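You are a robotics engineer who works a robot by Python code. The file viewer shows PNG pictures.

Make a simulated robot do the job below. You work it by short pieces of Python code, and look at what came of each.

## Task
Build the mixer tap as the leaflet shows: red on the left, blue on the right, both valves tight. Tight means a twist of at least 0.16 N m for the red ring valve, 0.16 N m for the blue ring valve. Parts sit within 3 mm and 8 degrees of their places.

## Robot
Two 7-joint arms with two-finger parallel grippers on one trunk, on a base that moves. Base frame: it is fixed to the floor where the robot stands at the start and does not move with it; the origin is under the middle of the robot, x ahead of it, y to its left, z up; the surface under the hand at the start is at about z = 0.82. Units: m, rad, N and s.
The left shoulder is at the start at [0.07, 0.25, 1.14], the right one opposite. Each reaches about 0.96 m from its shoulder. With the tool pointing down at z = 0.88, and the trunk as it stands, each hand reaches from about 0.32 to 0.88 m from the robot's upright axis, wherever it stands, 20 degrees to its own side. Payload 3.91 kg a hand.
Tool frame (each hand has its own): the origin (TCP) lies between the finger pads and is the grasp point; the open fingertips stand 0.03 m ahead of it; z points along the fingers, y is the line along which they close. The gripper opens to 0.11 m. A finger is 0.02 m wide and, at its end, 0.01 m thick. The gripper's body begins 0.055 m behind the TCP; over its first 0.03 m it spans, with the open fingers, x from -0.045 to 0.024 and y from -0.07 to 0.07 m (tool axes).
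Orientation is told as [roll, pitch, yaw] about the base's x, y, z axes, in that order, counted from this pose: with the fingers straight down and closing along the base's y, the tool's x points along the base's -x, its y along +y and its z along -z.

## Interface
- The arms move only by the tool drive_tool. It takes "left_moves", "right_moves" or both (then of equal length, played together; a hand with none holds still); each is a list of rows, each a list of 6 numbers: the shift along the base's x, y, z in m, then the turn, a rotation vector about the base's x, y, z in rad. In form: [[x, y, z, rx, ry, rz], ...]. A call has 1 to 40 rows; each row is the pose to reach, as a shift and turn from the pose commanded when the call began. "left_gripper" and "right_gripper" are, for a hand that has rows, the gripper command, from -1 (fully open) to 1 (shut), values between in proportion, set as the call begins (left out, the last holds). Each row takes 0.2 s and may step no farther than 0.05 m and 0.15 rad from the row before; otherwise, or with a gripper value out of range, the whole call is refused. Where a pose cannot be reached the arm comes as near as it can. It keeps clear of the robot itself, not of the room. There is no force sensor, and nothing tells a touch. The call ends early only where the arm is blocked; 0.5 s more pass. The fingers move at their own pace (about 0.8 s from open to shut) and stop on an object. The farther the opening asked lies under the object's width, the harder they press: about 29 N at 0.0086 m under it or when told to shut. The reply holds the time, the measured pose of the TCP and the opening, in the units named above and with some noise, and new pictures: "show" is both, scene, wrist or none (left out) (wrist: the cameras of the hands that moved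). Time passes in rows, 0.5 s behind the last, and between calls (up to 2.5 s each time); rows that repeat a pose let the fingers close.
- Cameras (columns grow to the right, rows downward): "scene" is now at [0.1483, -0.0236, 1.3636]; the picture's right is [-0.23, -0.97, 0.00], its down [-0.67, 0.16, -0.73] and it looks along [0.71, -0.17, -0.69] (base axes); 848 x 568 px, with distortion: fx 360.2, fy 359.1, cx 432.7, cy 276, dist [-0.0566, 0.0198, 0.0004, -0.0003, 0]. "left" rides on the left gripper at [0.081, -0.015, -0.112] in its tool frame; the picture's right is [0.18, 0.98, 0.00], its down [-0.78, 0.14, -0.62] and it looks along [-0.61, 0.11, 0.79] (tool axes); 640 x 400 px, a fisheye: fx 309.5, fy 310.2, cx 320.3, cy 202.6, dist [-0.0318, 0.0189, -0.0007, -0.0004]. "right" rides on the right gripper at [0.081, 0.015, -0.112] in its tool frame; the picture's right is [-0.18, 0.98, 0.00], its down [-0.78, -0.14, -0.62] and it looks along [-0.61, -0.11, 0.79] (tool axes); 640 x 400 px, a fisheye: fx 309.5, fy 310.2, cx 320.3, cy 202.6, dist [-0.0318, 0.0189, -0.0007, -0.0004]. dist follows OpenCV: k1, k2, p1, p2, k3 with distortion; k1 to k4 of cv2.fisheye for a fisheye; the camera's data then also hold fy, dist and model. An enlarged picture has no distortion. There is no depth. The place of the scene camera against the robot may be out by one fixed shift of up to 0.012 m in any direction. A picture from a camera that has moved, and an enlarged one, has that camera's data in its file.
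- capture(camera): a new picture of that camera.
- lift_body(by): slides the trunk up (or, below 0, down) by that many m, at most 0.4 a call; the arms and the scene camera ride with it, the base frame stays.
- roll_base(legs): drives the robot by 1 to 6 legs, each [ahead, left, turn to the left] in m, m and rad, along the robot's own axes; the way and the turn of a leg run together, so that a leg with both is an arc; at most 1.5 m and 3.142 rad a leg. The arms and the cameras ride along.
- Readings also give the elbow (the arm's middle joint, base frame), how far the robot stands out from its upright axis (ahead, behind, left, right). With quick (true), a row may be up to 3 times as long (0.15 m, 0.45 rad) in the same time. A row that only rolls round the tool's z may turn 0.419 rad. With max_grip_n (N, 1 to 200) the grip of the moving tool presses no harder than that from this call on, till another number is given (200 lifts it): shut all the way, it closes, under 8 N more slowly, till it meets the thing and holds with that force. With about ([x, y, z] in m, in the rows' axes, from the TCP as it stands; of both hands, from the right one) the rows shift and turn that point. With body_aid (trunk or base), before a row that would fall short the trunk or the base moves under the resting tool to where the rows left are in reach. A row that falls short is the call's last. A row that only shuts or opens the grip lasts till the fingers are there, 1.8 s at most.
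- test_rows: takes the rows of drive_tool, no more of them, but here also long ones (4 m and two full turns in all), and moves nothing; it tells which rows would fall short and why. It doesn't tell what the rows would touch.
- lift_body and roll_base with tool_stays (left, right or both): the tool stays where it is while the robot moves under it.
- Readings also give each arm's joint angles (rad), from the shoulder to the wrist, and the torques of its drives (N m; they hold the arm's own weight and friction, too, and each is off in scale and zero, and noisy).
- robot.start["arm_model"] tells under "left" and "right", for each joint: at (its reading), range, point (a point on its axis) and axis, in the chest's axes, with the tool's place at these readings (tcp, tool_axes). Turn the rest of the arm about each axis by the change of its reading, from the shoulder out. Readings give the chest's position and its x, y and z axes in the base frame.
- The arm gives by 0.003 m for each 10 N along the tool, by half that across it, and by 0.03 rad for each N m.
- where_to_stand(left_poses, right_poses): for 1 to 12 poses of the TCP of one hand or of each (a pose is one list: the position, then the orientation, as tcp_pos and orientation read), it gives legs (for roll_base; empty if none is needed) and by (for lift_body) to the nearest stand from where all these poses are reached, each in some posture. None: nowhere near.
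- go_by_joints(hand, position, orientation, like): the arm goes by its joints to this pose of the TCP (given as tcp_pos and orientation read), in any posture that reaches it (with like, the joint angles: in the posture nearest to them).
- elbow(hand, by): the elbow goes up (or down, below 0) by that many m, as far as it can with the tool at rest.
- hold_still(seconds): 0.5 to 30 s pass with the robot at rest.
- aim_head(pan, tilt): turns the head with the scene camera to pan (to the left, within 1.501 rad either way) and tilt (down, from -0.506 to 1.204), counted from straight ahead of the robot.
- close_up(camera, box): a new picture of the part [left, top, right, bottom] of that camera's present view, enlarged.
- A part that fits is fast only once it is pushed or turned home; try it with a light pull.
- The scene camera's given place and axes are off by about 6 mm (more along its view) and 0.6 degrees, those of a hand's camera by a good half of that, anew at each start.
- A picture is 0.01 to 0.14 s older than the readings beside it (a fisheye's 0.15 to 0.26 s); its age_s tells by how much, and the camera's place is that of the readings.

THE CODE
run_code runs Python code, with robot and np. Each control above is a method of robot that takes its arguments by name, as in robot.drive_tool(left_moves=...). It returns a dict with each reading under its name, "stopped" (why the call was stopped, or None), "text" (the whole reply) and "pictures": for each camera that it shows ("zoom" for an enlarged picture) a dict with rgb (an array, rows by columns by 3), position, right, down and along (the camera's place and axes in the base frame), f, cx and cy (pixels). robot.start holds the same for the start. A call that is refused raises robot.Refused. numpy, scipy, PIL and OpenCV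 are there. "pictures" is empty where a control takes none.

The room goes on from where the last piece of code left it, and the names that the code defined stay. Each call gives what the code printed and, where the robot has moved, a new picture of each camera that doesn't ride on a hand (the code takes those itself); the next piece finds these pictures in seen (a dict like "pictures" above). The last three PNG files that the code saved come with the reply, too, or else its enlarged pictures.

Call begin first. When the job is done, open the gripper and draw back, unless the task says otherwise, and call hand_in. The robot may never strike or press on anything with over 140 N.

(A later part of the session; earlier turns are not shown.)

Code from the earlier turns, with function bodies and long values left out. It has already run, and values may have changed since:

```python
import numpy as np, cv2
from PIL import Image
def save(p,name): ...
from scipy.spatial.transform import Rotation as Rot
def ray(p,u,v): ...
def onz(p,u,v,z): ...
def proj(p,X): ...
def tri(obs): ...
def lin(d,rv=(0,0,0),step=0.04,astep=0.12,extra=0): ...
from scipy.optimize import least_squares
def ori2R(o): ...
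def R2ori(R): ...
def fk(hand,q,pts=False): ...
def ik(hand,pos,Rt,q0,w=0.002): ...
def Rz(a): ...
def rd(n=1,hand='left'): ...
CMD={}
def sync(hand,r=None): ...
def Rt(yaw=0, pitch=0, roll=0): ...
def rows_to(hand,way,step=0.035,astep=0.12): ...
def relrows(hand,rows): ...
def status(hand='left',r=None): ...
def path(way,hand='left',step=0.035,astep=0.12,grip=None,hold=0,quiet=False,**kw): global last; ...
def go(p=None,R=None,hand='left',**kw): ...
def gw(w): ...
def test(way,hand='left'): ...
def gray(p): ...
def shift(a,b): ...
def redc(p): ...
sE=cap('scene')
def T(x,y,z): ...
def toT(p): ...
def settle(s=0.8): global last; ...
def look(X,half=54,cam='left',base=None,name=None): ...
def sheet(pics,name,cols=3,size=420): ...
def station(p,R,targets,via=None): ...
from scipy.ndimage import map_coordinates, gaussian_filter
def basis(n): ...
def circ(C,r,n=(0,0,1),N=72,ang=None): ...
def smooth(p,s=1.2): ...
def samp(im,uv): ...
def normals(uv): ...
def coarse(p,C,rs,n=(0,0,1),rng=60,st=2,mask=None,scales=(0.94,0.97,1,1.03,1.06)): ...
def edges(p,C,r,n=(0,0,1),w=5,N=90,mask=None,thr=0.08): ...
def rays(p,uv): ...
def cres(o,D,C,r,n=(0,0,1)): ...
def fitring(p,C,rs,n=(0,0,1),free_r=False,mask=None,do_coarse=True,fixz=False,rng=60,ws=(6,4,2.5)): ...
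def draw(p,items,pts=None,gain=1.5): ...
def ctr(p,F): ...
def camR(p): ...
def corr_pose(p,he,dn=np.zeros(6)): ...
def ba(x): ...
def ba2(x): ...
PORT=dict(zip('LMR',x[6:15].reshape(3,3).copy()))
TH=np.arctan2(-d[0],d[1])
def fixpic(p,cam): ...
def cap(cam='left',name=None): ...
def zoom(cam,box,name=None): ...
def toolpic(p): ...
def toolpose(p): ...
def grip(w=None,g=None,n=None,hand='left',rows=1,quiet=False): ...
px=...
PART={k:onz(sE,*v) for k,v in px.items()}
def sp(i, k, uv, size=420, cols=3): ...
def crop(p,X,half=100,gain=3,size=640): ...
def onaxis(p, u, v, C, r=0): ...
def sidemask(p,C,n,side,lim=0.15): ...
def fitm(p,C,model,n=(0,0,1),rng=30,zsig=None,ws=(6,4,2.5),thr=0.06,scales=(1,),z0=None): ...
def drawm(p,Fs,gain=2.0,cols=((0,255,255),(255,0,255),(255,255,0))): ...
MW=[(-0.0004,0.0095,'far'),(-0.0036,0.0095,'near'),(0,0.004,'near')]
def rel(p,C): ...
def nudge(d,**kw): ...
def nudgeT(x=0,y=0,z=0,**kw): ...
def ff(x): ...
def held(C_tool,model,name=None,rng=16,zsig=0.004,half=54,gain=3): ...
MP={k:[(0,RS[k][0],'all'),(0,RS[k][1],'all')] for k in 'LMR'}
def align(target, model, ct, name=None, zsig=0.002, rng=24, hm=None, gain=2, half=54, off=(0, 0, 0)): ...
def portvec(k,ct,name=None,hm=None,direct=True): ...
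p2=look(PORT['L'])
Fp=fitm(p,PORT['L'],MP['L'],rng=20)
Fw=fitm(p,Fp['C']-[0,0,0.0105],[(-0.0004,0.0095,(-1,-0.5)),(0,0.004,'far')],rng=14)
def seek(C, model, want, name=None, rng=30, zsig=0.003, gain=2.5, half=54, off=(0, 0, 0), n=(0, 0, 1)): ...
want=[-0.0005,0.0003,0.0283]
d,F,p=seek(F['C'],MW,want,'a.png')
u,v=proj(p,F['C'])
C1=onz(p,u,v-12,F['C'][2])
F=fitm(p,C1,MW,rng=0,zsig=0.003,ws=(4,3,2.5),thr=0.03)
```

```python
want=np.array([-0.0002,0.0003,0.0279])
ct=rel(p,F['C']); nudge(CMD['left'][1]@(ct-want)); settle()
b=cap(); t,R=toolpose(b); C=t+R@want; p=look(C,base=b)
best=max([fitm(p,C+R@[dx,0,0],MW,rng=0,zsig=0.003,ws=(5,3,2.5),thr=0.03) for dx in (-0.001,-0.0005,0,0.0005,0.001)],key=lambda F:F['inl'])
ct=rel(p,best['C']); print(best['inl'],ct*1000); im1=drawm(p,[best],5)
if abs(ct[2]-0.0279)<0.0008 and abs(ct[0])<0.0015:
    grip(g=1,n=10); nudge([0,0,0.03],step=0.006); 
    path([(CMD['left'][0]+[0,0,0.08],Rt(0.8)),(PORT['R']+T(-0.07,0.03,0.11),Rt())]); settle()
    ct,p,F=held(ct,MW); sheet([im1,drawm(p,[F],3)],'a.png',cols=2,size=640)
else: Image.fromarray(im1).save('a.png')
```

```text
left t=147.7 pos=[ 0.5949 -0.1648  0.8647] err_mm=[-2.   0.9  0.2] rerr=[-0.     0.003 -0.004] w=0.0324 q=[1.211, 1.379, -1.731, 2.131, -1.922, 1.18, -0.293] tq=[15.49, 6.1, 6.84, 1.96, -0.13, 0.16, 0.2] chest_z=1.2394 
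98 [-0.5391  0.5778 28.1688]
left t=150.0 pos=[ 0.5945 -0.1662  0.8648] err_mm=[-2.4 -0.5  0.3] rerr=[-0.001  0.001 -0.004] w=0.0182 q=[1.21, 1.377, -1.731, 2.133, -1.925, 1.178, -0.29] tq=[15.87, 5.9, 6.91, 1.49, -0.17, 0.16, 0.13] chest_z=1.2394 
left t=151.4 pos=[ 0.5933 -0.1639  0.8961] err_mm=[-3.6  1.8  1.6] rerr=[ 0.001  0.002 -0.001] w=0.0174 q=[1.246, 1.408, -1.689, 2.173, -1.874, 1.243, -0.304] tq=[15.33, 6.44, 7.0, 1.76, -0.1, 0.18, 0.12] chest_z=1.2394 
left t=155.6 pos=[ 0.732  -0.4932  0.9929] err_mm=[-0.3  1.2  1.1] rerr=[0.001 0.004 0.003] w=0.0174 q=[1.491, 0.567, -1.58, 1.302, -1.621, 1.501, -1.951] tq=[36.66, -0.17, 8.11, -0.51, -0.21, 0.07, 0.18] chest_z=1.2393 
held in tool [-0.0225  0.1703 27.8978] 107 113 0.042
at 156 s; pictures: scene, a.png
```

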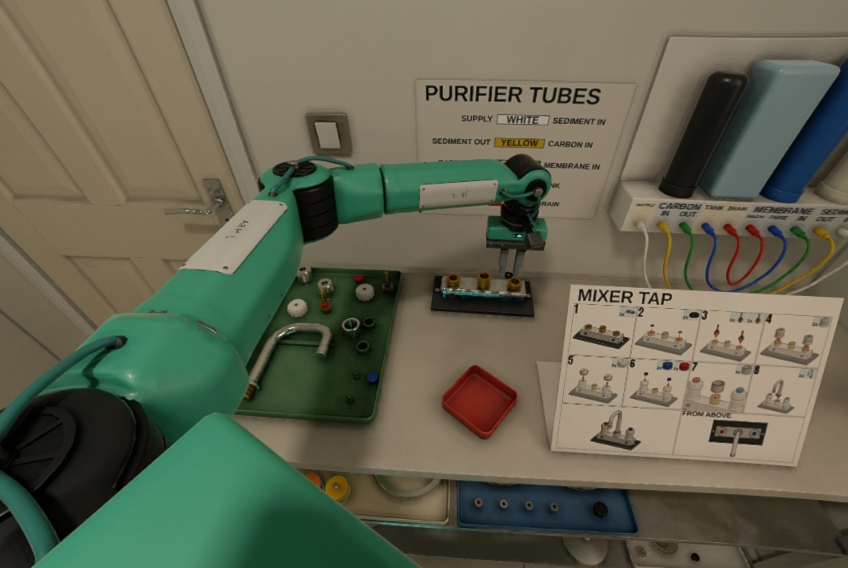

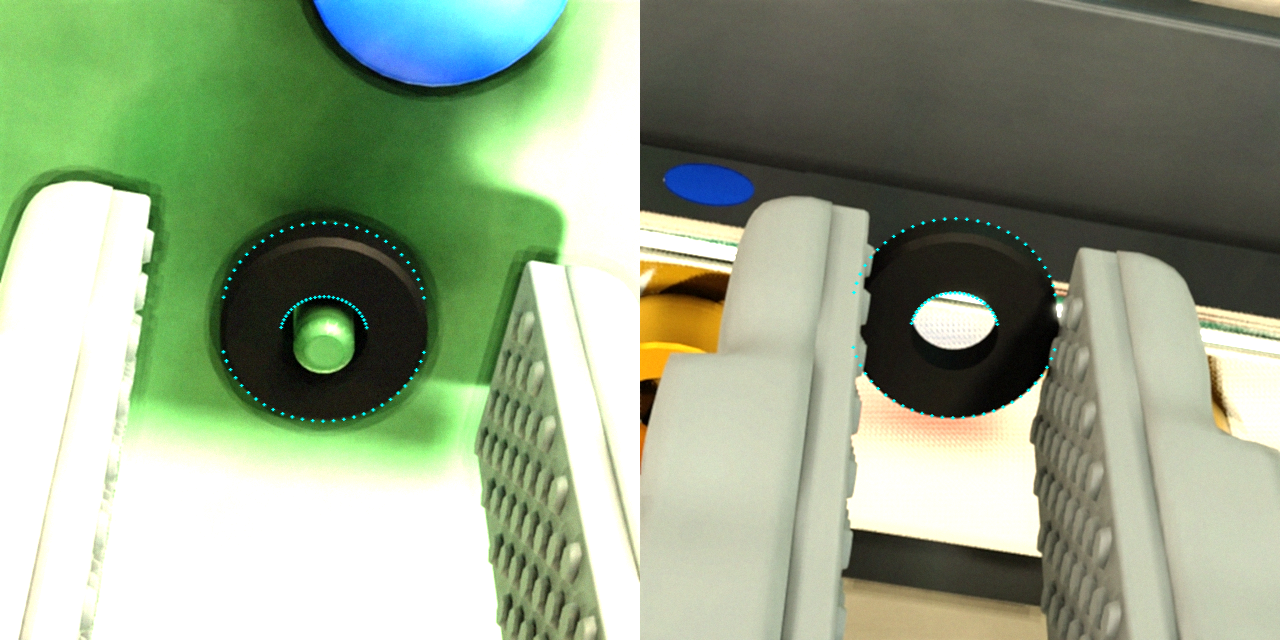

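```python
CW=ct.copy()
def servo(fn,zgoal,tol=0.00035,ztol=0.0006,n=5,gain=0.8):
    # fn gives the vector from the held point to the target; zgoal = wanted height of the held point over the target
    d=fn()
    for i in range(n):
        e=d+[0,0,zgoal]
        if np.linalg.norm(e[:2])<tol and abs(e[2])<ztol: break
        g=1.0 if np.linalg.norm(e[:2])>0.002 else gain
        nudge(e*[g,g,1 if abs(e[2])>0.002 else gain],quiet=True,step=0.008); settle(); d=fn()
    status(); return d
path([(PORT['R']+[0,0,0.09],None),(PORT['R']+[0,0,0.045],None)],step=0.025); settle()
d=servo(lambda:portvec('R',CW),0.0062)
d=portvec('R',CW,'a.png',MW)
```

```text
left t=158.5 pos=[ 0.7959 -0.538   0.9271] err_mm=[-0.2 -2.   0.3] rerr=[-0.001  0.002  0.003] w=0.0174 q=[1.41, 0.347, -1.585, 0.819, -1.634, 1.414, -2.208] tq=[41.98, -0.46, 6.03, -0.48, -0.14, 0.15, 0.18] chest_z=1.2392 
viaM [ -0.41   2.14 -16.15] (174) direct [ -0.27   2.26 -16.13] (88/103)
viaM [ 0.27 -1.35 -6.47] (173) direct [ 0.03 -1.3  -6.5 ] (70/87)
viaM [ 0.23 -1.37 -6.47] (175) direct [ 0.26 -1.15 -6.46] (52/72)
viaM [ 1.18 -0.09 -6.43] (171) direct [ 1.    0.02 -6.43] (70/95)
viaM [-0.77 -1.16 -6.3 ] (175) direct [-0.86 -1.07 -6.3 ] (75/93)
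viaM [ 0.31 -0.91 -7.29] (173) direct [ 0.18 -0.86 -7.29] (76/95)
left t=165.8 pos=[ 0.795  -0.5352  0.9182] err_mm=[-1.   1.4  2. ] rerr=[-0.001  0.002  0.003] w=0.0174 q=[1.398, 0.353, -1.588, 0.822, -1.637, 1.401, -2.208] tq=[40.92, -0.34, 5.94, -0.3, -0.18, 0.14, 0.15] chest_z=1.2386 
viaM [ 0.32 -0.9  -7.3 ] (175) direct [ 0.17 -0.84 -7.3 ] (75/86)
at 166 s; pictures: scene, a.png
```

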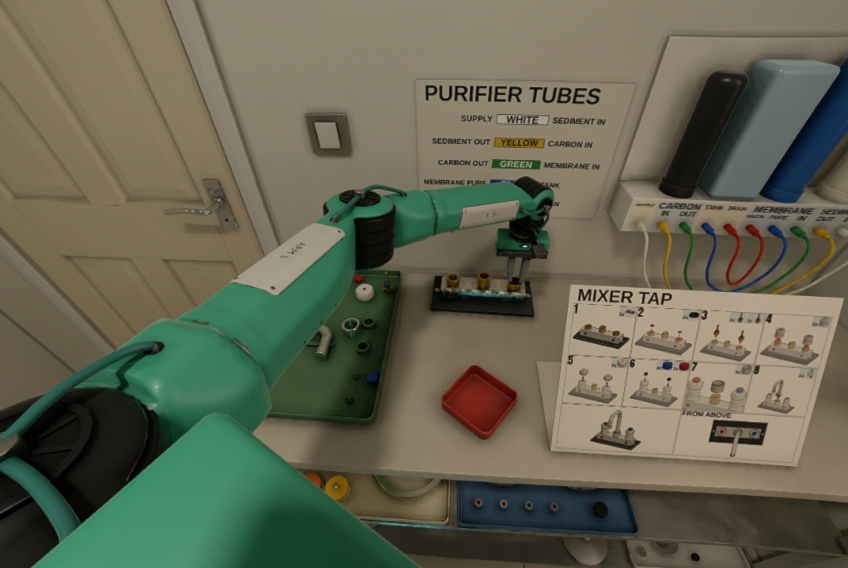

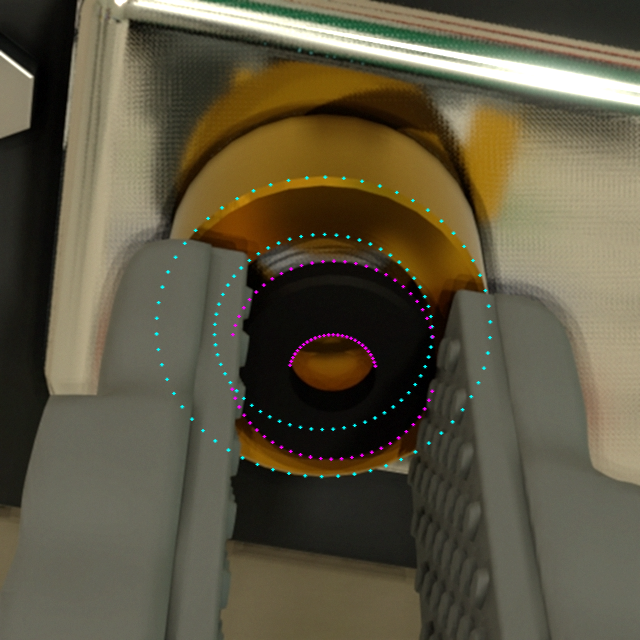

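```python
d=servo(lambda:portvec('R',CW),0.0046,n=10,gain=0.5,tol=0.0004)
if np.linalg.norm(d[:2])<0.0005:
    d=servo(lambda:portvec('R',CW),0.0030,n=6,gain=0.5,tol=0.00045,ztol=0.0005)
d=portvec('R',CW,'a.png',MW)
```

```text
viaM [ 0.32 -0.9  -7.3 ] (174) direct [ 0.17 -0.83 -7.3 ] (69/85)
viaM [ 1.04 -0.3  -4.49] (170) direct [ 1.22 -0.16 -4.49] (57/76)
viaM [ 0.04 -0.32 -4.06] (172) direct [-0.16 -0.23 -4.07] (75/91)
left t=168.5 pos=[ 0.7948 -0.5357  0.915 ] err_mm=[-1.8  1.5  1.5] rerr=[-0.001  0.002  0.003] w=0.0174 q=[1.395, 0.347, -1.588, 0.813, -1.637, 1.398, -2.213] tq=[41.12, 0.58, 5.83, -0.29, -0.19, 0.13, 0.13] chest_z=1.2385 
viaM [ 0.05 -0.31 -4.07] (172) direct [-0.16 -0.22 -4.08] (74/94)
viaM [ 0.01 -0.37 -4.08] (170) direct [-0.19 -0.27 -4.09] (77/95)
viaM [ 0.09 -0.15 -3.06] (169) direct [ 0.08  0.13 -3.07] (72/86)
left t=170.8 pos=[ 0.7974 -0.5356  0.9138] err_mm=[1.  1.8 1.3] rerr=[-0.001  0.002  0.003] w=0.0174 q=[1.393, 0.347, -1.588, 0.812, -1.639, 1.396, -2.213] tq=[41.26, 0.61, 5.86, -0.33, -0.15, 0.13, 0.16] chest_z=1.2385 
viaM [ 0.09 -0.15 -3.06] (170) direct [ 0.09  0.14 -3.07] (74/91)
at 171 s; pictures: scene, a.png
```

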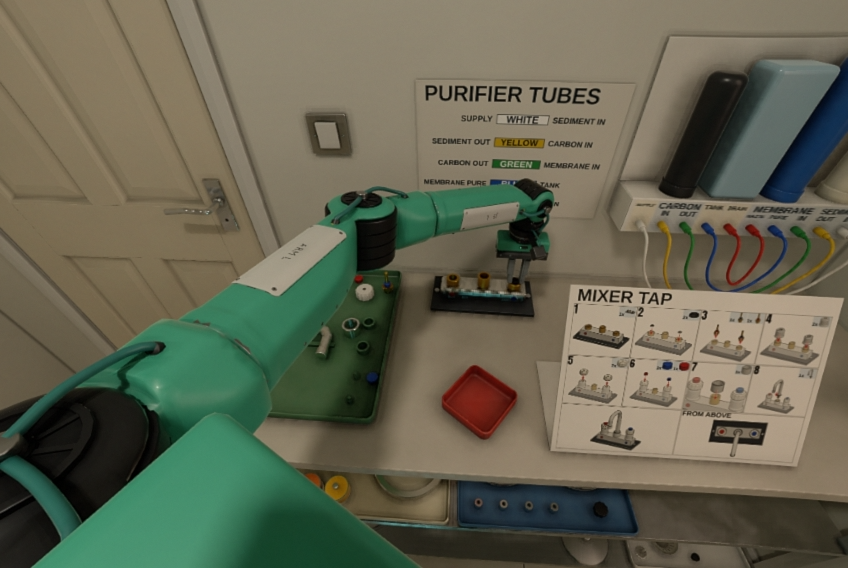

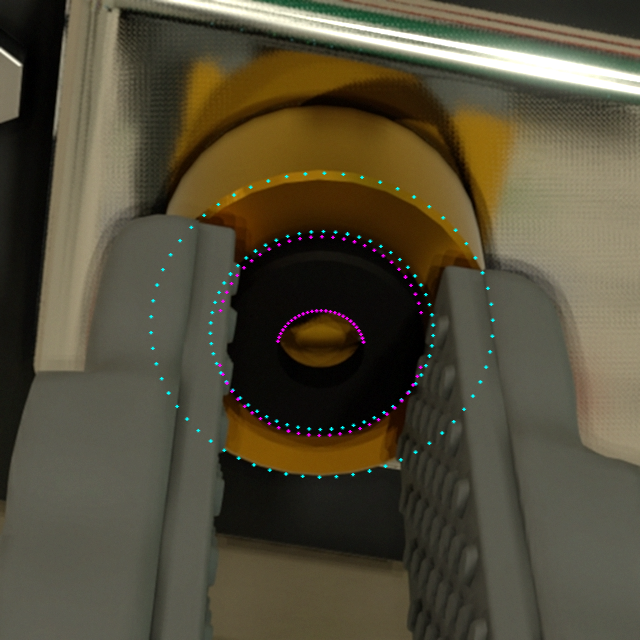

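```python
grip(0.026); settle()
p=look(PORT['R']); 
path([(CMD['left'][0]+[0,0,0.02],None),(PORT['R']+T(0.02,0,0.10),None)]); settle()
p2=look(PORT['R']); 
Fp=fitm(p,PORT['R'],MP['R'],rng=20); Fw=fitm(p,Fp['C']-[0,0,0.0125],[(-0.0004,0.0095,(-1,-0.5)),(0,0.004,'far')],rng=14); print('washer top rel rim',toT(Fw['C']-Fp['C'])*1000,Fw['inl'])
sheet([crop(p,PORT['R'],220,2),crop(p2,PORT['R'],160,2.5)],'a.png',cols=2,size=640)
for k in ('collar','ring1','ring2','vR','vB','capR','h1','h2','s1','s2'):
    PART[k]=onz(sE,px[k][0],px[k][1],px[k][2]-0.007)
far={k:PART[k] for k in ('vR','vB','capR','h1','h2','s1','s2','collar')}
print({k:toT(v) for k,v in far.items()})
ST=[]
go(T(0.82,-0.2,1.0),grip=-1)
station(T(0.82,0.03,1.02),Rt(0.0),far)
station(T(0.74,0.02,0.97),Rt(0.0),far)
station(T(0.80,-0.02,1.0),Rt(1.2),far)
sheet([ST[i]['pics'][k] for k in ('vR','vB') for i in range(3)],'b.png')
sheet([ST[i]['base']['rgb'] for i in range(3)],'c.png',size=640)
```

```text
left t=171.4 pos=[ 0.7974 -0.5358  0.9136] err_mm=[1.  1.6 1.1] rerr=[0.001 0.004 0.003] w=0.0267 q=[1.393, 0.346, -1.588, 0.81, -1.637, 1.396, -2.213] tq=[41.27, 0.0, 5.75, -0.3, -0.16, 0.12, 0.17] chest_z=1.2385 
left t=173.3 pos=[ 0.8153 -0.5392  0.9828] err_mm=[-0.5  0.3  1. ] rerr=[0.001 0.004 0.003] w=0.0267 q=[1.484, 0.332, -1.566, 0.754, -1.609, 1.492, -2.262] tq=[41.38, -0.39, 5.63, -0.95, -0.29, 0.07, 0.11] chest_z=1.2385 
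washer top rel rim [ -0.383   -0.1338 -11.7944] 70
{'vR': array([0.801 , 0.0571, 0.843 ]), 'vB': array([ 0.8781, -0.0742,  0.843 ]), 'capR': array([0.9057, 0.0036, 0.836 ]), 'h1': array([0.7873, 0.1271, 0.843 ]), 'h2': array([ 0.8511, -0.0241,  0.843 ]), 's1': array([0.8893, 0.1406, 0.863 ]), 's2': array([0.8459, 0.0703, 0.863 ]), 'collar': array([ 0.7399, -0.0196,  0.848 ])}
left t=175.7 pos=[ 0.7704 -0.3374  1.0007] err_mm=[-2.7  1.4  0.7] rerr=[ 0.001 -0.002  0.004] w=0.1099 q=[1.482, 0.92, -1.559, 1.518, -1.627, 1.506, -2.084] tq=[30.38, 0.8, 8.34, -0.16, -0.09, 0.19, 0.2] chest_z=1.2381 
left t=177.7 pos=[ 0.813  -0.1114  1.018 ] err_mm=[ 0.2  0.8 -2. ] rerr=[ 0.003 -0.001  0.002] w=0.1099 q=[1.515, 1.337, -1.576, 1.56, -1.585, 1.508, -2.463] tq=[21.11, 0.69, 8.13, -0.48, -0.27, 0.24, 0.2] chest_z=1.238 
left t=179.8 pos=[ 0.7333 -0.1078  0.9703] err_mm=[1.  0.4 0.3] rerr=[ 0.001 -0.001  0.005] w=0.1099 q=[1.419, 1.454, -1.609, 1.833, -1.642, 1.391, -2.299] tq=[15.91, 2.72, 8.18, -0.61, -0.08, 0.21, 0.16] chest_z=1.238 
left t=183.8 pos=[ 0.7838 -0.1589  1.0013] err_mm=[-0.7 -0.9  1.3] rerr=[0.    0.004 0.002] w=0.1099 q=[1.473, 1.29, -1.569, 1.651, -1.602, 1.482, -1.126] tq=[21.3, 1.53, 8.27, -0.73, -0.17, 0.1, 0.18] chest_z=1.2377
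at 185 s; pictures: scene, a.png, b.png, c.png
```

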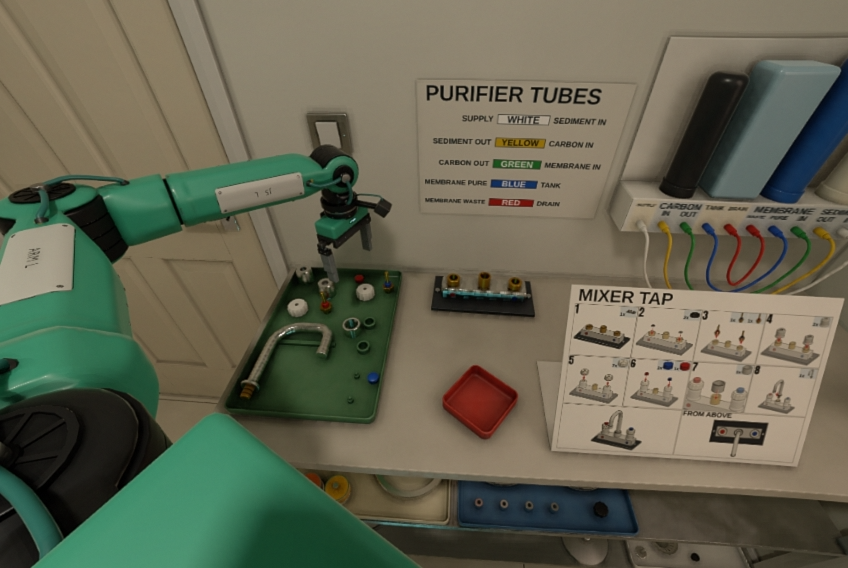

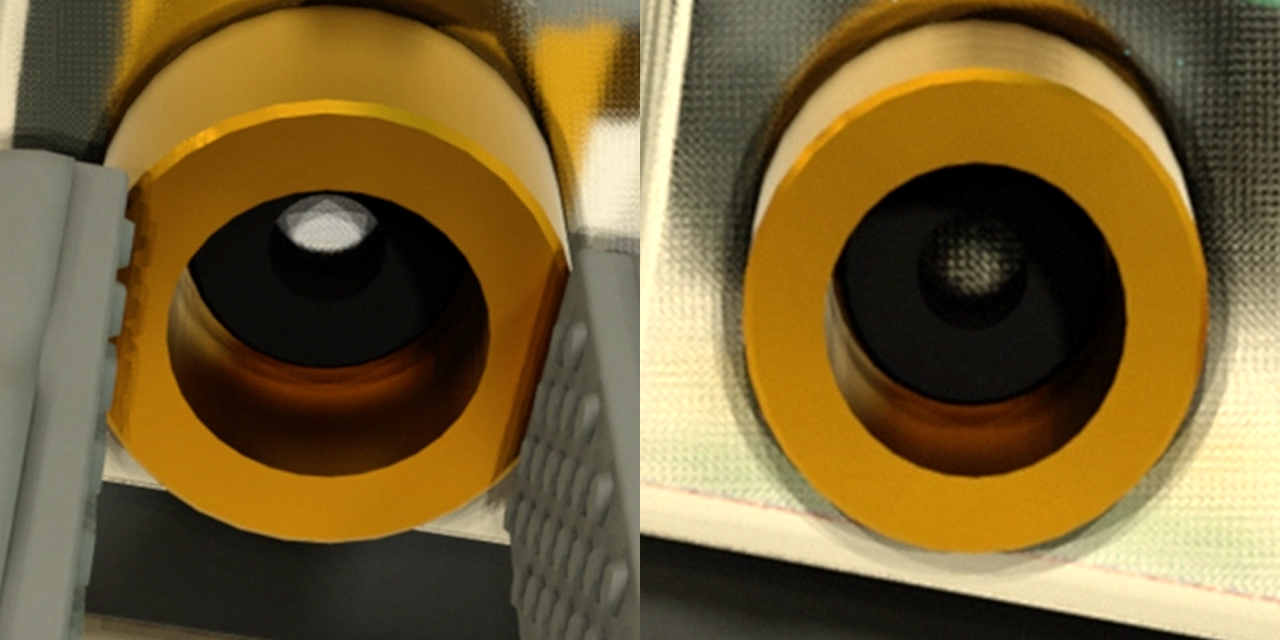

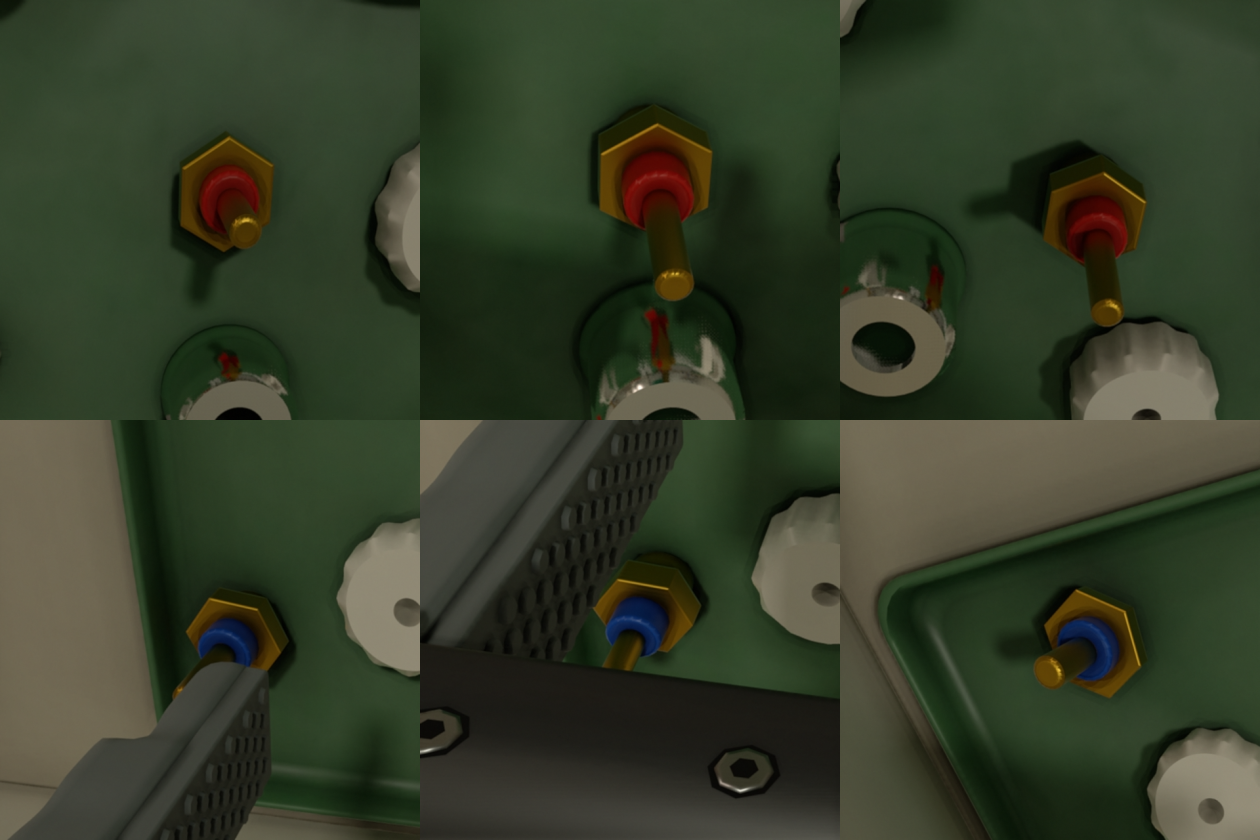

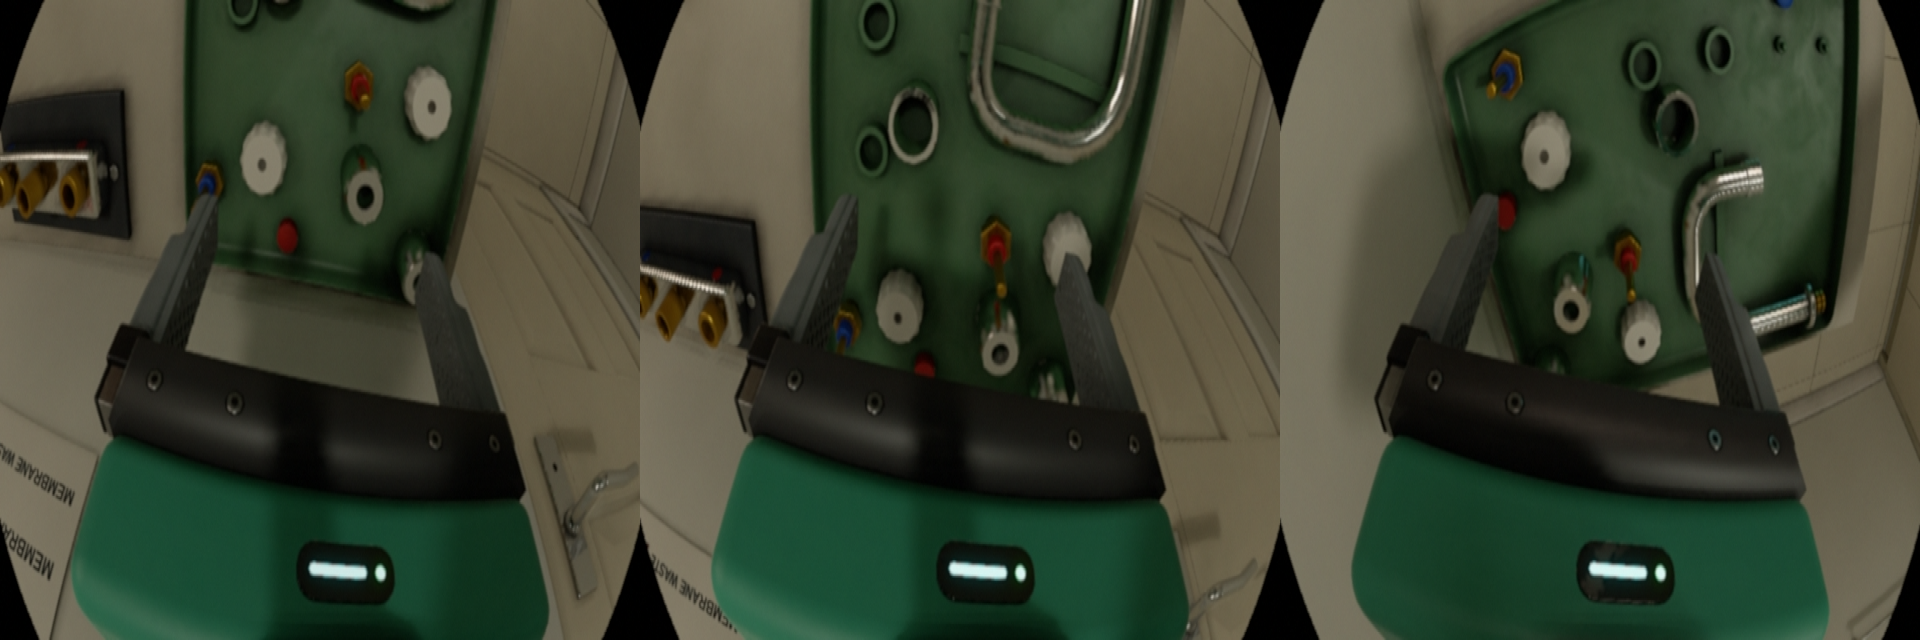

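```python
X,res=tri([sp(0,'vR',(245,232)),sp(1,'vR',(675,284)),sp(2,'vR',(1107,313))]); print('red stem top',toT(X),res); stemR=X
far['vR']=X-[0,0,0.03]
station(T(0.84,-0.075,0.975),Rt(0.0),far)
station(T(0.78,-0.05,0.95),Rt(0,-0.5),far)
sheet([ST[i]['pics'][k] for k in ('vR','vB') for i in (3,4)],'a.png',cols=2,size=640)
sheet([ST[i]['pics'][k] for k in ('h1','h2','s1','s2','capR','collar') for i in range(5)],'b.png',cols=5,size=280)
```

```text
red stem top [0.7886 0.0617 0.8864] [0.0004, 0.0005, 0.0009]
left t=187.2 pos=[ 0.8175 -0.2185  0.9754] err_mm=[3.1 0.6 0.4] rerr=[-0.    -0.001 -0.004] w=0.1099 q=[1.435, 1.117, -1.571, 1.487, -1.621, 1.443, -2.32] tq=[26.22, 2.97, 8.01, -0.53, -0.24, 0.05, 0.14] chest_z=1.2412 
left t=189.6 pos=[ 0.758  -0.1851  0.9508] err_mm=[-1.6 -1.   0.8] rerr=[-0.001  0.002 -0.001] w=0.1099 q=[1.319, 1.368, -1.625, 1.986, -2.238, 1.122, -1.873] tq=[17.86, 4.43, 7.65, 0.12, -0.56, -0.05, 0.11] chest_z=1.2413
at 191 s; pictures: scene, a.png, b.png
```

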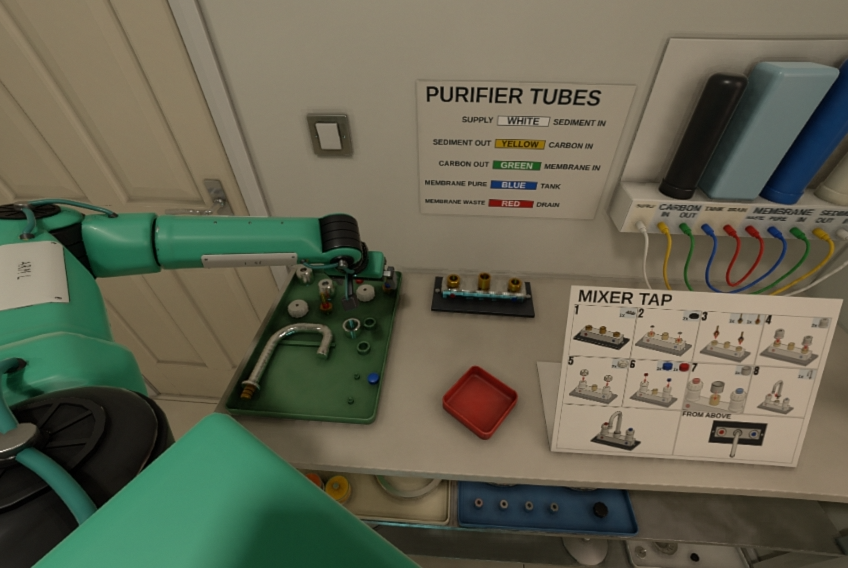

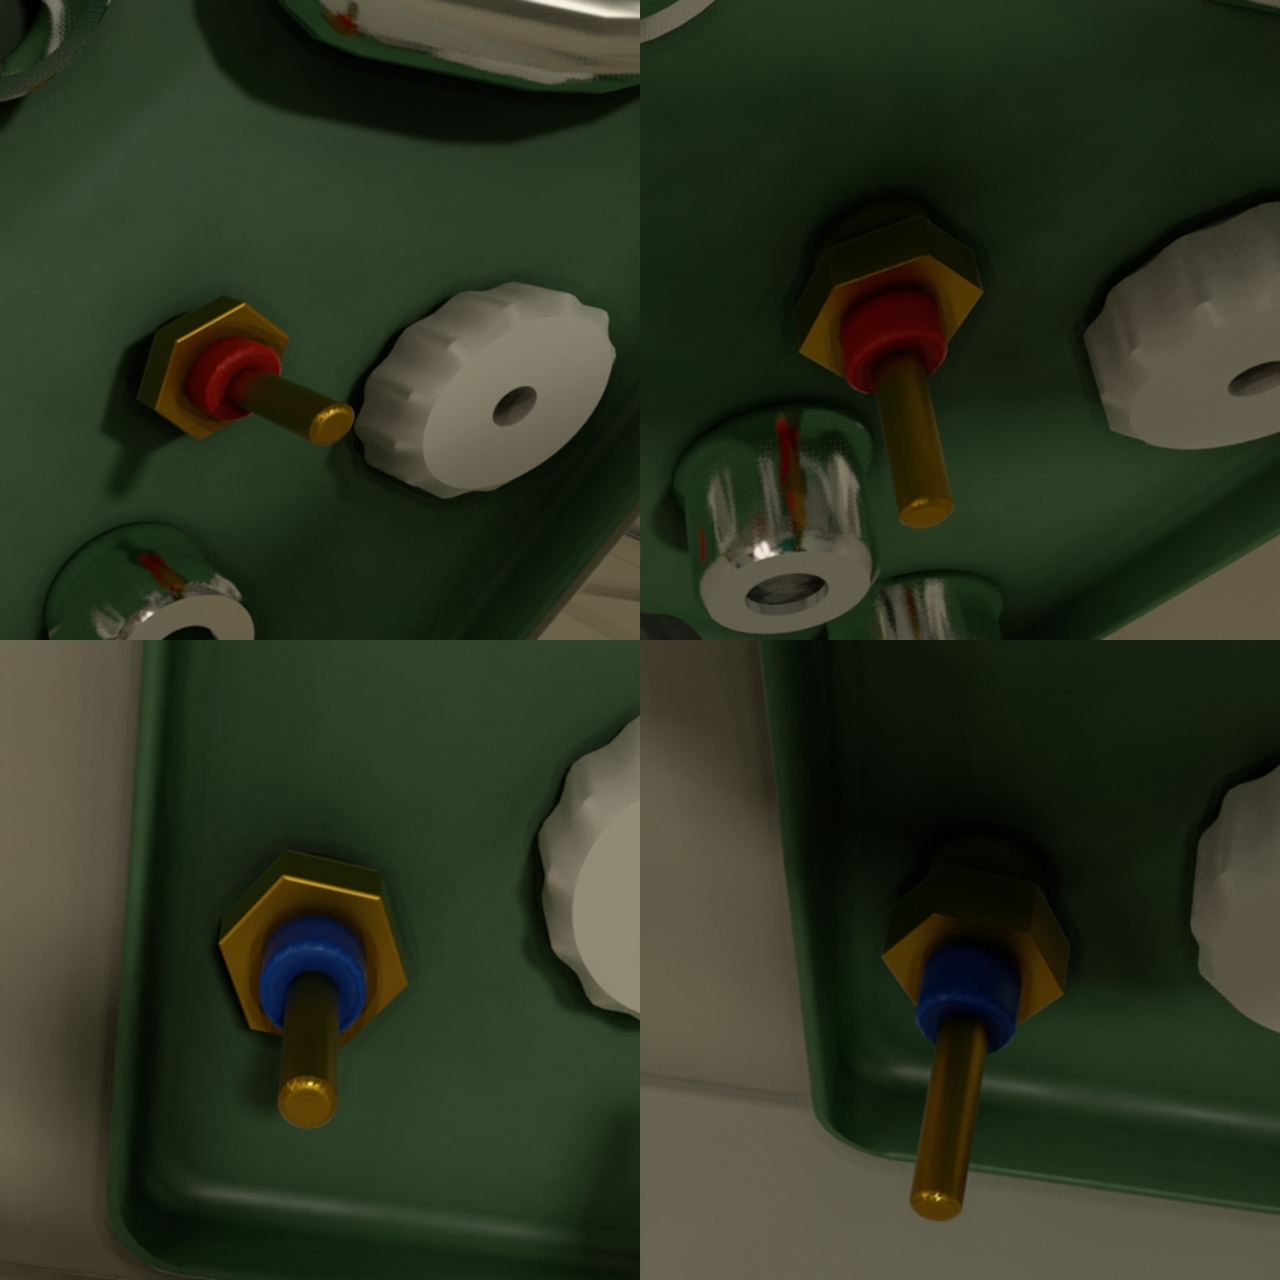

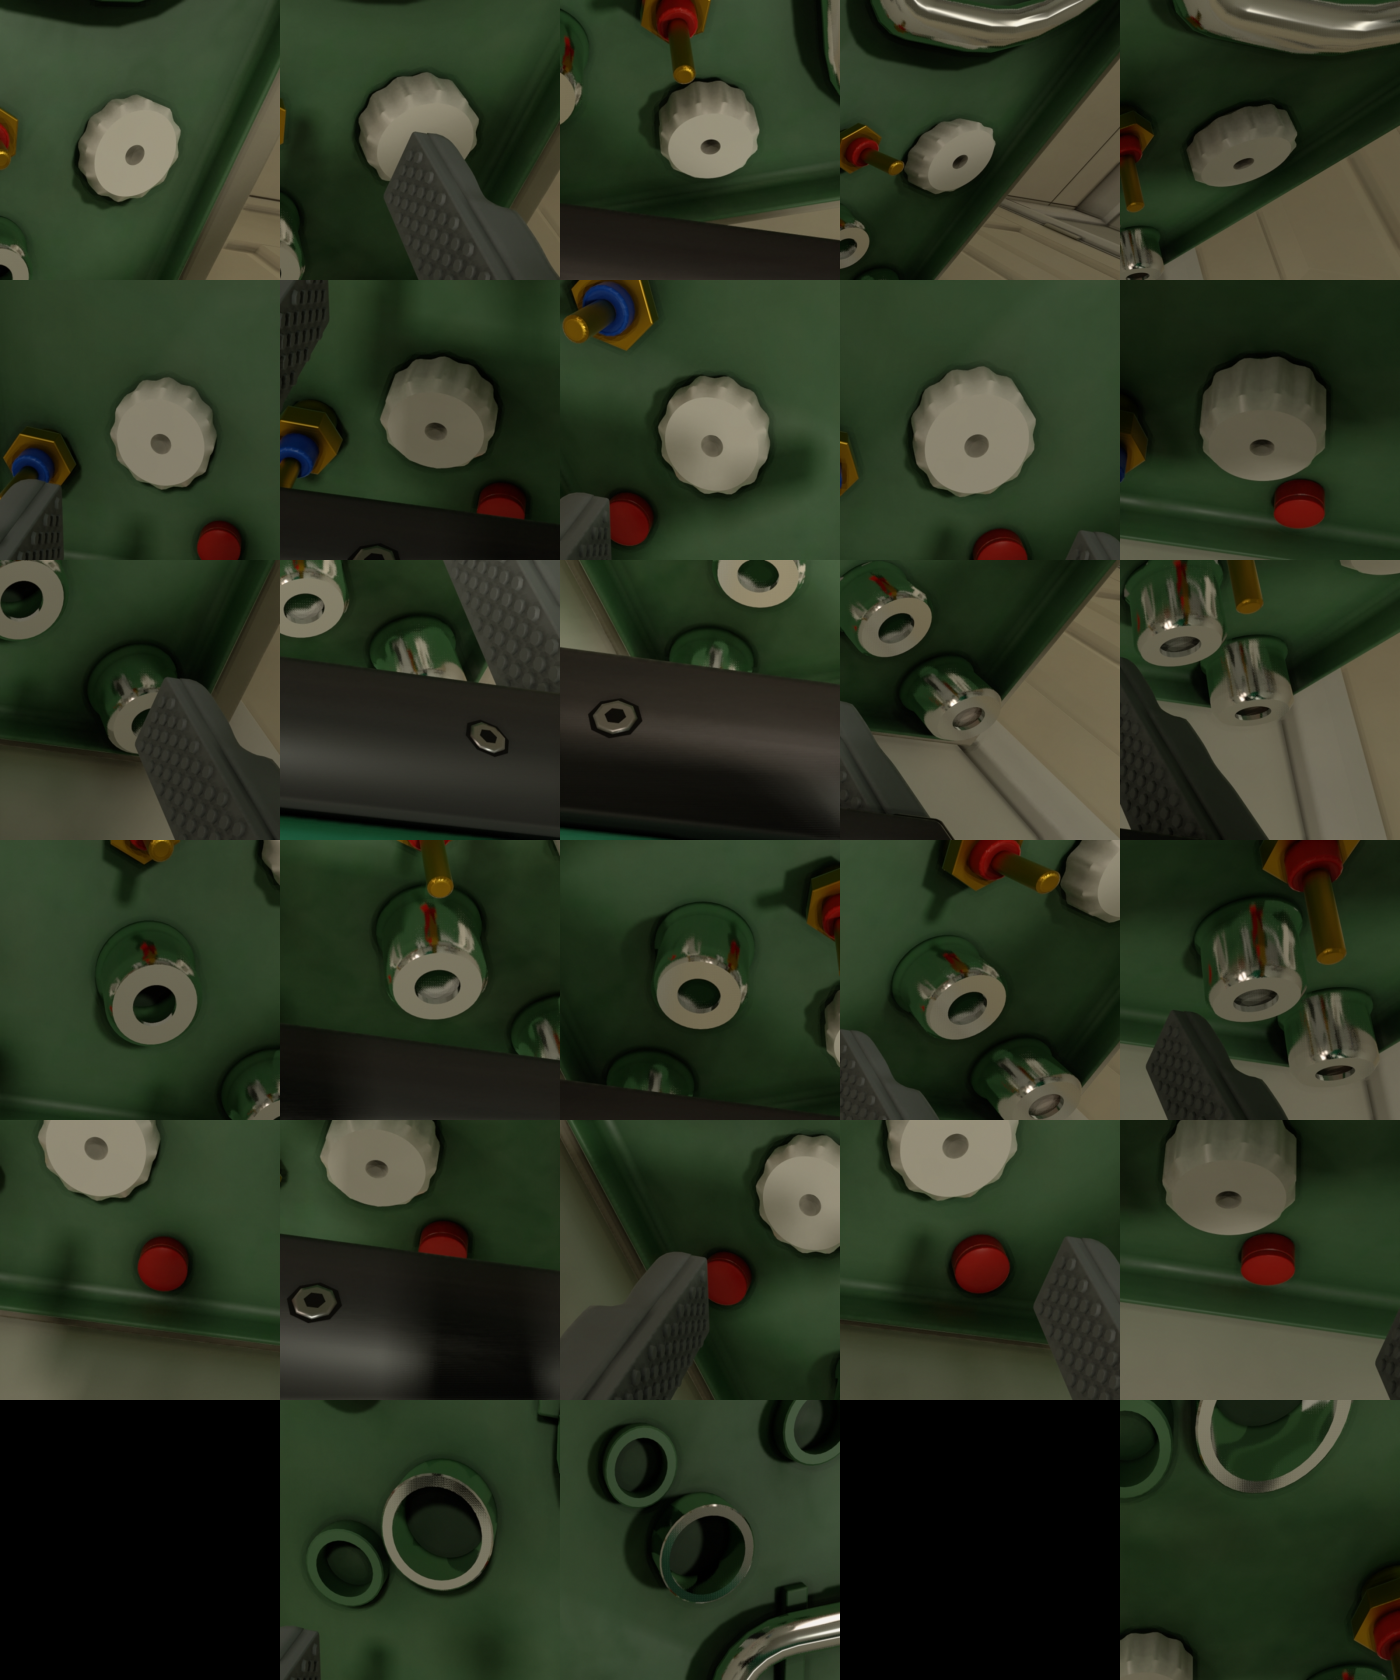

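```python
def P_(i,k): return ST[i]['pics'][k]
X,res=tri([sp(0,'vR',(245,232)),sp(1,'vR',(675,284)),sp(2,'vR',(1107,313)),(P_(3,'vR'),333,425),(P_(4,'vR'),287,513)]); print('red stem top',toT(X),res); stemR=X
X,res=tri([sp(2,'vB',(1048,671)),(P_(3,'vB'),307,465),(P_(4,'vB'),296,566)]); print('blue stem top',toT(X),res); stemB=X
def s2(i,k,uv): return sp(i,k,uv,size=280)
for k,l in dict(h1=[(0,(135,155)),(2,(710,147)),(3,(960,162)),(4,(1243,163))],h2=[(0,(161,444)),(1,(436,431)),(2,(712,446)),(3,(976,446)),(4,(1262,447))],
   s2=[(0,(154,1005)),(1,(437,987)),(2,(699,995)),(3,(966,1008)),(4,(1255,997))],s1=[(3,(968,718)),(4,(1252,713))],capR=[(0,(163,1268)),(3,(982,1270)),(4,(1268,1268))],collar=[(1,(438,1532)),(2,(707,1553))]).items():
    X,res=tri([s2(i,k,uv) for i,uv in l]); print(k,toT(X),res); PART[k]=X
def hexpts(C,af,yaw):
    a=yaw+TH+np.arange(6)*np.pi/3; return np.array(C)+af/np.sqrt(3)*np.stack([np.cos(a),np.sin(a),0*a],1)
def fithex0(obs,stem):
    best=None
    for y0 in np.radians([0,15,30,45]):
        def f(x):
            H=hexpts(x[:3],x[3],x[4]); out=[]
            for p,uvs in obs:
                q=proj(p,H)
                for uv in uvs: dd=q-uv; out+=list(dd[np.argmin(np.linalg.norm(dd,axis=1))])
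            return out
        s=least_squares(f,np.r_[stem[:2],0.842,0.026,y0],x_scale=[.001]*4+[.05])
        if best is None or s.cost<best.cost: best=s
    return best.x,np.sqrt(np.mean(best.fun**2))
k420=lambda l:[((u%420+.5)*640/420-.5,(v%420+.5)*640/420-.5) for u,v in l]
xR,e=fithex0([(P_(0,'vR'),k420([(229,137),(273,167),(182,218),(184,165)])),(P_(1,'vR'),k420([(657,125),(712,151),(706,207),(599,209),(602,155)])),(P_(3,'vR'),[(245,305),(288,338),(200,440),(156,407),(176,342)]),(P_(4,'vR'),[(288,256),(342,291),(192,286),(159,352)])],stemR)
print('red hex',toT(xR[:3]),xR[3],np.degrees(xR[4])%60,e)
xB,e=fithex0([(P_(2,'vB'),k420([(1080,589),(1125,608),(1141,665),(1112,698)])),(P_(3,'vB'),[(285,236),(381,257),(407,344),(344,406),(250,388),(220,302)]),(P_(4,'vB'),[(295,273),(392,283),(424,355),(242,317)])],stemB)
print('blue hex',toT(xB[:3]),xB[3],np.degrees(xB[4])%60,e)
p=P_(4,'vB'); save(crop(p,xB[:3],130,5),'a.png')
c=crop(P_(4,'vR'),xR[:3],130,5); save(c,'b.png')
```

```text
red stem top [0.7887 0.0616 0.8875] [0.0003, 0.0003, 0.0014, 0.001, 0.0006]
blue stem top [ 0.8741 -0.0758  0.8877] [0.0015, 0.0012, 0.0011]
h1 [0.7825 0.1323 0.8466] [0.0005, 0.0014, 0.0013, 0.0001]
h2 [ 0.853  -0.0203  0.8462] [0.0006, 0.0002, 0.0014, 0.0013, 0.0007]
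s2 [0.8512 0.0805 0.8594] [0.0004, 0.0005, 0.0014, 0.0014, 0.0004]
s1 [0.8998 0.1575 0.8598] [0.0002, 0.0002]
capR [0.9079 0.0112 0.8321] [0.001, 0.0011, 0.0004]
collar [ 0.7312 -0.0191  0.8468] [0.001, 0.001]
red hex [0.7889 0.0617 0.8439] 0.025277723926626063 11.41324632622549 3.4123545927428545
blue hex [ 0.8745 -0.0755  0.8437] 0.02605049612272679 27.37260425282219 5.687648607869871
at 191 s; pictures: a.png, b.png
```

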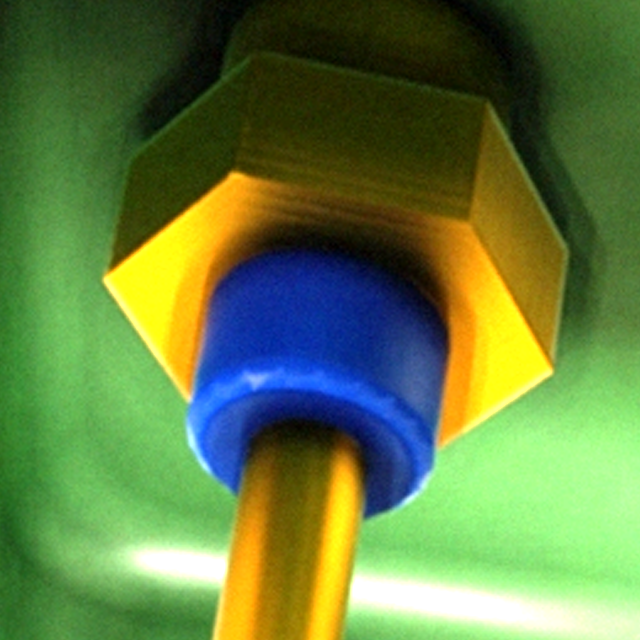

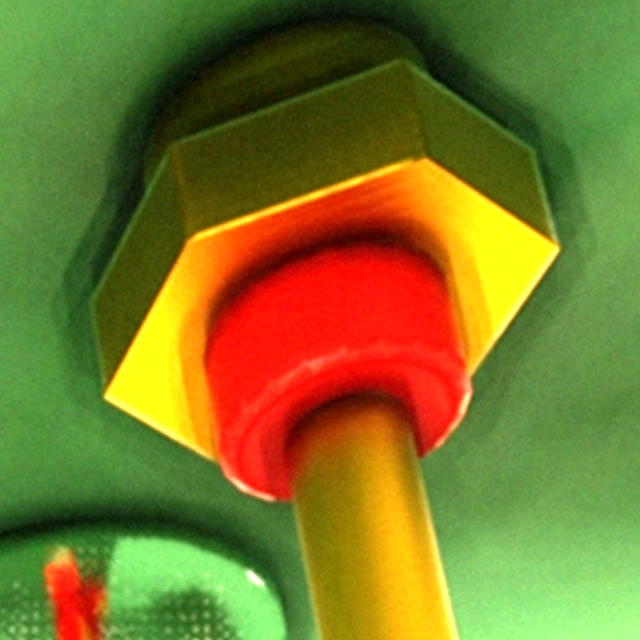

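```python
def seg(a,b,n=8,m=0.12):
    a=np.array(a,float);b=np.array(b,float); t=np.linspace(m,1-m,n)[:,None]; return a+(b-a)*t,np.tile((b-a)/np.linalg.norm(b-a),(n,1))
def arc(z,r,a0=0,a1=2*np.pi,n=24):
    t=np.linspace(a0,a1,n,endpoint=False); return np.stack([r*np.cos(t),r*np.sin(t),z+0*t],1),np.stack([-np.sin(t),np.cos(t),0*t],1)
def pproj(p,X):
    X=X-np.array(p['position']); w=X@p['along']
    return np.stack([p['f']*(X@p['right'])/w+p['cx'],p['f']*(X@p['down'])/w+p['cy']],1)
VD=dict(af=0.026,th=0.010,hs=0.0437,rs=0.004,rr=0.008,hr=0.010)
def valve_model(cam,D=VD,stem=True):
    # points in the valve frame (origin: centre of the hexagon's top, x through a corner); cam = camera place in that frame
    a=np.arange(7)*np.pi/3; H=D['af']/np.sqrt(3)*np.stack([np.cos(a),np.sin(a),0*a],1); P=[];Tn=[]
    ph=np.arctan2(cam[1],cam[0]); e=np.array([np.cos(ph),np.sin(ph),0]); s=np.array([-e[1],e[0],0])
    for i in range(6):
        p_,t_=seg(H[i],H[i+1]); hid=(p_@e<0)&(np.abs(p_@s)<D['rr']+0.001); P.append(p_[~hid]);Tn.append(t_[~hid])
        if np.cos(a[i]+np.pi/6-ph)>0.4:
            p_,t_=seg(H[i]-[0,0,D['th']],H[i+1]-[0,0,D['th']],5);P.append(p_);Tn.append(t_)
    if stem:
        for sg in (-1,1):
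            p_,t_=seg(sg*s*D['rs']+[0,0,D['hr']+0.006],sg*s*D['rs']+[0,0,D['hs']],8);P.append(p_);Tn.append(t_)
        p_,t_=arc(D['hs']-0.0004,D['rs']-0.0004,ph+np.pi-1.0,ph+np.pi+1.1,10);P.append(p_);Tn.append(t_)
    return np.vstack(P),np.vstack(Tn)
def find_edges(p,X,Tn,w,thr=0.05):
    im=smooth(p); uv=pproj(p,X); t=pproj(p,X+Tn*1e-4)-uv; t/=np.linalg.norm(t,axis=1)[:,None]; nn=np.stack([t[:,1],-t[:,0]],1)
    s=np.arange(-w-1,w+1.01,0.25); V=0
    for k in (-2,0,2): V=V+samp(im,uv[:,None]+t[:,None]*k+nn[:,None]*s[None,:,None])/3
    g=gaussian_filter(np.linalg.norm(np.gradient(V,axis=1),axis=-1)*4,(0,2)); k=g.argmax(1)
    H,W=im.shape[:2]; ok=(k>2)&(k<len(s)-3)&(g.max(1)>thr)&(uv[:,0]>w)&(uv[:,0]<W-w)&(uv[:,1]>w)&(uv[:,1]<H-w)
    return uv+nn*s[k][:,None],nn,ok
def coarse_pts(p,X,Tn,rng):
    im=smooth(p,2.0); gx=np.gradient(im,axis=1);gy=np.gradient(im,axis=0);H,W=im.shape[:2]
    uv=pproj(p,X); t=pproj(p,X+Tn*1e-4)-uv; t/=np.linalg.norm(t,axis=1)[:,None]
    g=np.arange(-rng,rng+1,2); DX,DY=np.meshgrid(g,g); tot=np.zeros(DX.shape)
    for (u,v),(b,a) in zip(uv,t):
        iu=np.clip(np.round(u+DX).astype(int),0,W-1); iv=np.clip(np.round(v+DY).astype(int),0,H-1)
        tot+=np.minimum(np.linalg.norm(gx[iv,iu]*a-gy[iv,iu]*b,axis=-1),0.2)
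    k=np.unravel_index(tot.argmax(),tot.shape); return np.array([DX[k],DY[k]],float),tot[k]
def fitbody(p,C,Rv,mfn,rng=24,ws=(6,4,2.5),tilt=0.0,zsig=0.003,yaws=(0,),yawsig=1.0,thr=0.05):
    C=np.array(C,float); o=np.array(p['position']); z0=C@Rv[:,2]
    if rng:
        best=None
        for y in yaws:
            Ry=Rv@Rz(y); P,Tn=mfn(Ry.T@(o-C)); sh,sc=coarse_pts(p,C+P@Ry.T,Tn@Ry.T,rng)
            if best is None or sc/len(P)>best[0]: best=(sc/len(P),sh,Ry)
        Rv=best[2]; _,d=ray(p,*(proj(p,C)+best[1])); n=Rv[:,2]; C=o+d*((C-o)@n)/(d@n)
    R_=Rv; x=np.r_[C,0,0,0]
    for w in ws:
        Rc=R_@Rot.from_rotvec(x[3:]).as_matrix(); P,Tn=mfn(Rc.T@(o-x[:3])); e,nn,ok=find_edges(p,x[:3]+P@Rc.T,Tn@Rc.T,w,thr)
        def raw(x): return np.sum((pproj(p,x[:3]+P[ok]@(R_@Rot.from_rotvec(x[3:]).as_matrix()).T)-e[ok])*nn[ok],1)
        def f(x):
            r=raw(x); return np.r_[np.sign(r)*np.sqrt(np.log1p(r**2)),x[3:5]/max(tilt,1e-5),x[5]/yawsig,(x[:3]@R_[:,2]-z0)/zsig]
        x=least_squares(f,x,x_scale=[.001]*3+[.01]*3).x
    r=raw(x); Rc=R_@Rot.from_rotvec(x[3:]).as_matrix()
    return dict(C=x[:3],R=Rc,X=x[:3]+P@Rc.T,inl=int((np.abs(r)<1.5).sum()),tot=len(P),rms=float(np.sqrt(np.mean(r[np.abs(r)<1.5]**2))),yaw=np.arctan2(*toT(Rc[:,0])[[1,0]]),tilt=x[3:5])
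def drawb(p,F,gain=2.5,im=None,col=(0,255,255)):
    im=np.clip(np.asarray(p['rgb']).astype(float)*gain,0,255).astype(np.uint8).copy() if im is None else im
    for u,v in pproj(p,F['X']): cv2.circle(im,(int(round(u*16)),int(round(v*16))),20,col,-1,cv2.LINE_AA,4)
    return im
VR=dict(C=xR[:3].copy(),R=Rz(TH+np.radians(11.4))); VB=dict(C=xB[:3].copy(),R=Rz(TH+np.radians(27.4)))
ims=[]
for k,V,ii in (('vR',VR,(1,2,4)),('vB',VB,(2,3,4))):
    for i in ii:
        p=P_(i,k); F=fitbody(p,V['C'],V['R'],valve_model); print(k,i,toT(F['C']),np.degrees(F['yaw']),F['inl'],F['tot'],round(F['rms'],2))
        c=crop(p,F['C']+[0,0,0.015],190,2.5); ims.append(drawb(c,F,1))
sheet(ims,'a.png',size=560)
```

```text
vR 1 [0.7878 0.0611 0.8461] 12.070454353068097 63 73 0.77
vR 2 [0.788  0.0616 0.8412] 12.127170634925838 61 73 0.48
vR 4 [0.7884 0.0613 0.8452] 12.44468101475892 62 78 0.62
vB 2 [ 0.873  -0.0765  0.8441] 27.270862152635473 67 73 0.51
vB 3 [ 0.875  -0.0758  0.8445] 27.24659009257105 67 73 0.44
vB 4 [ 0.8733 -0.0748  0.845 ] 27.200123674701423 70 79 0.6
at 191 s; pictures: a.png
```

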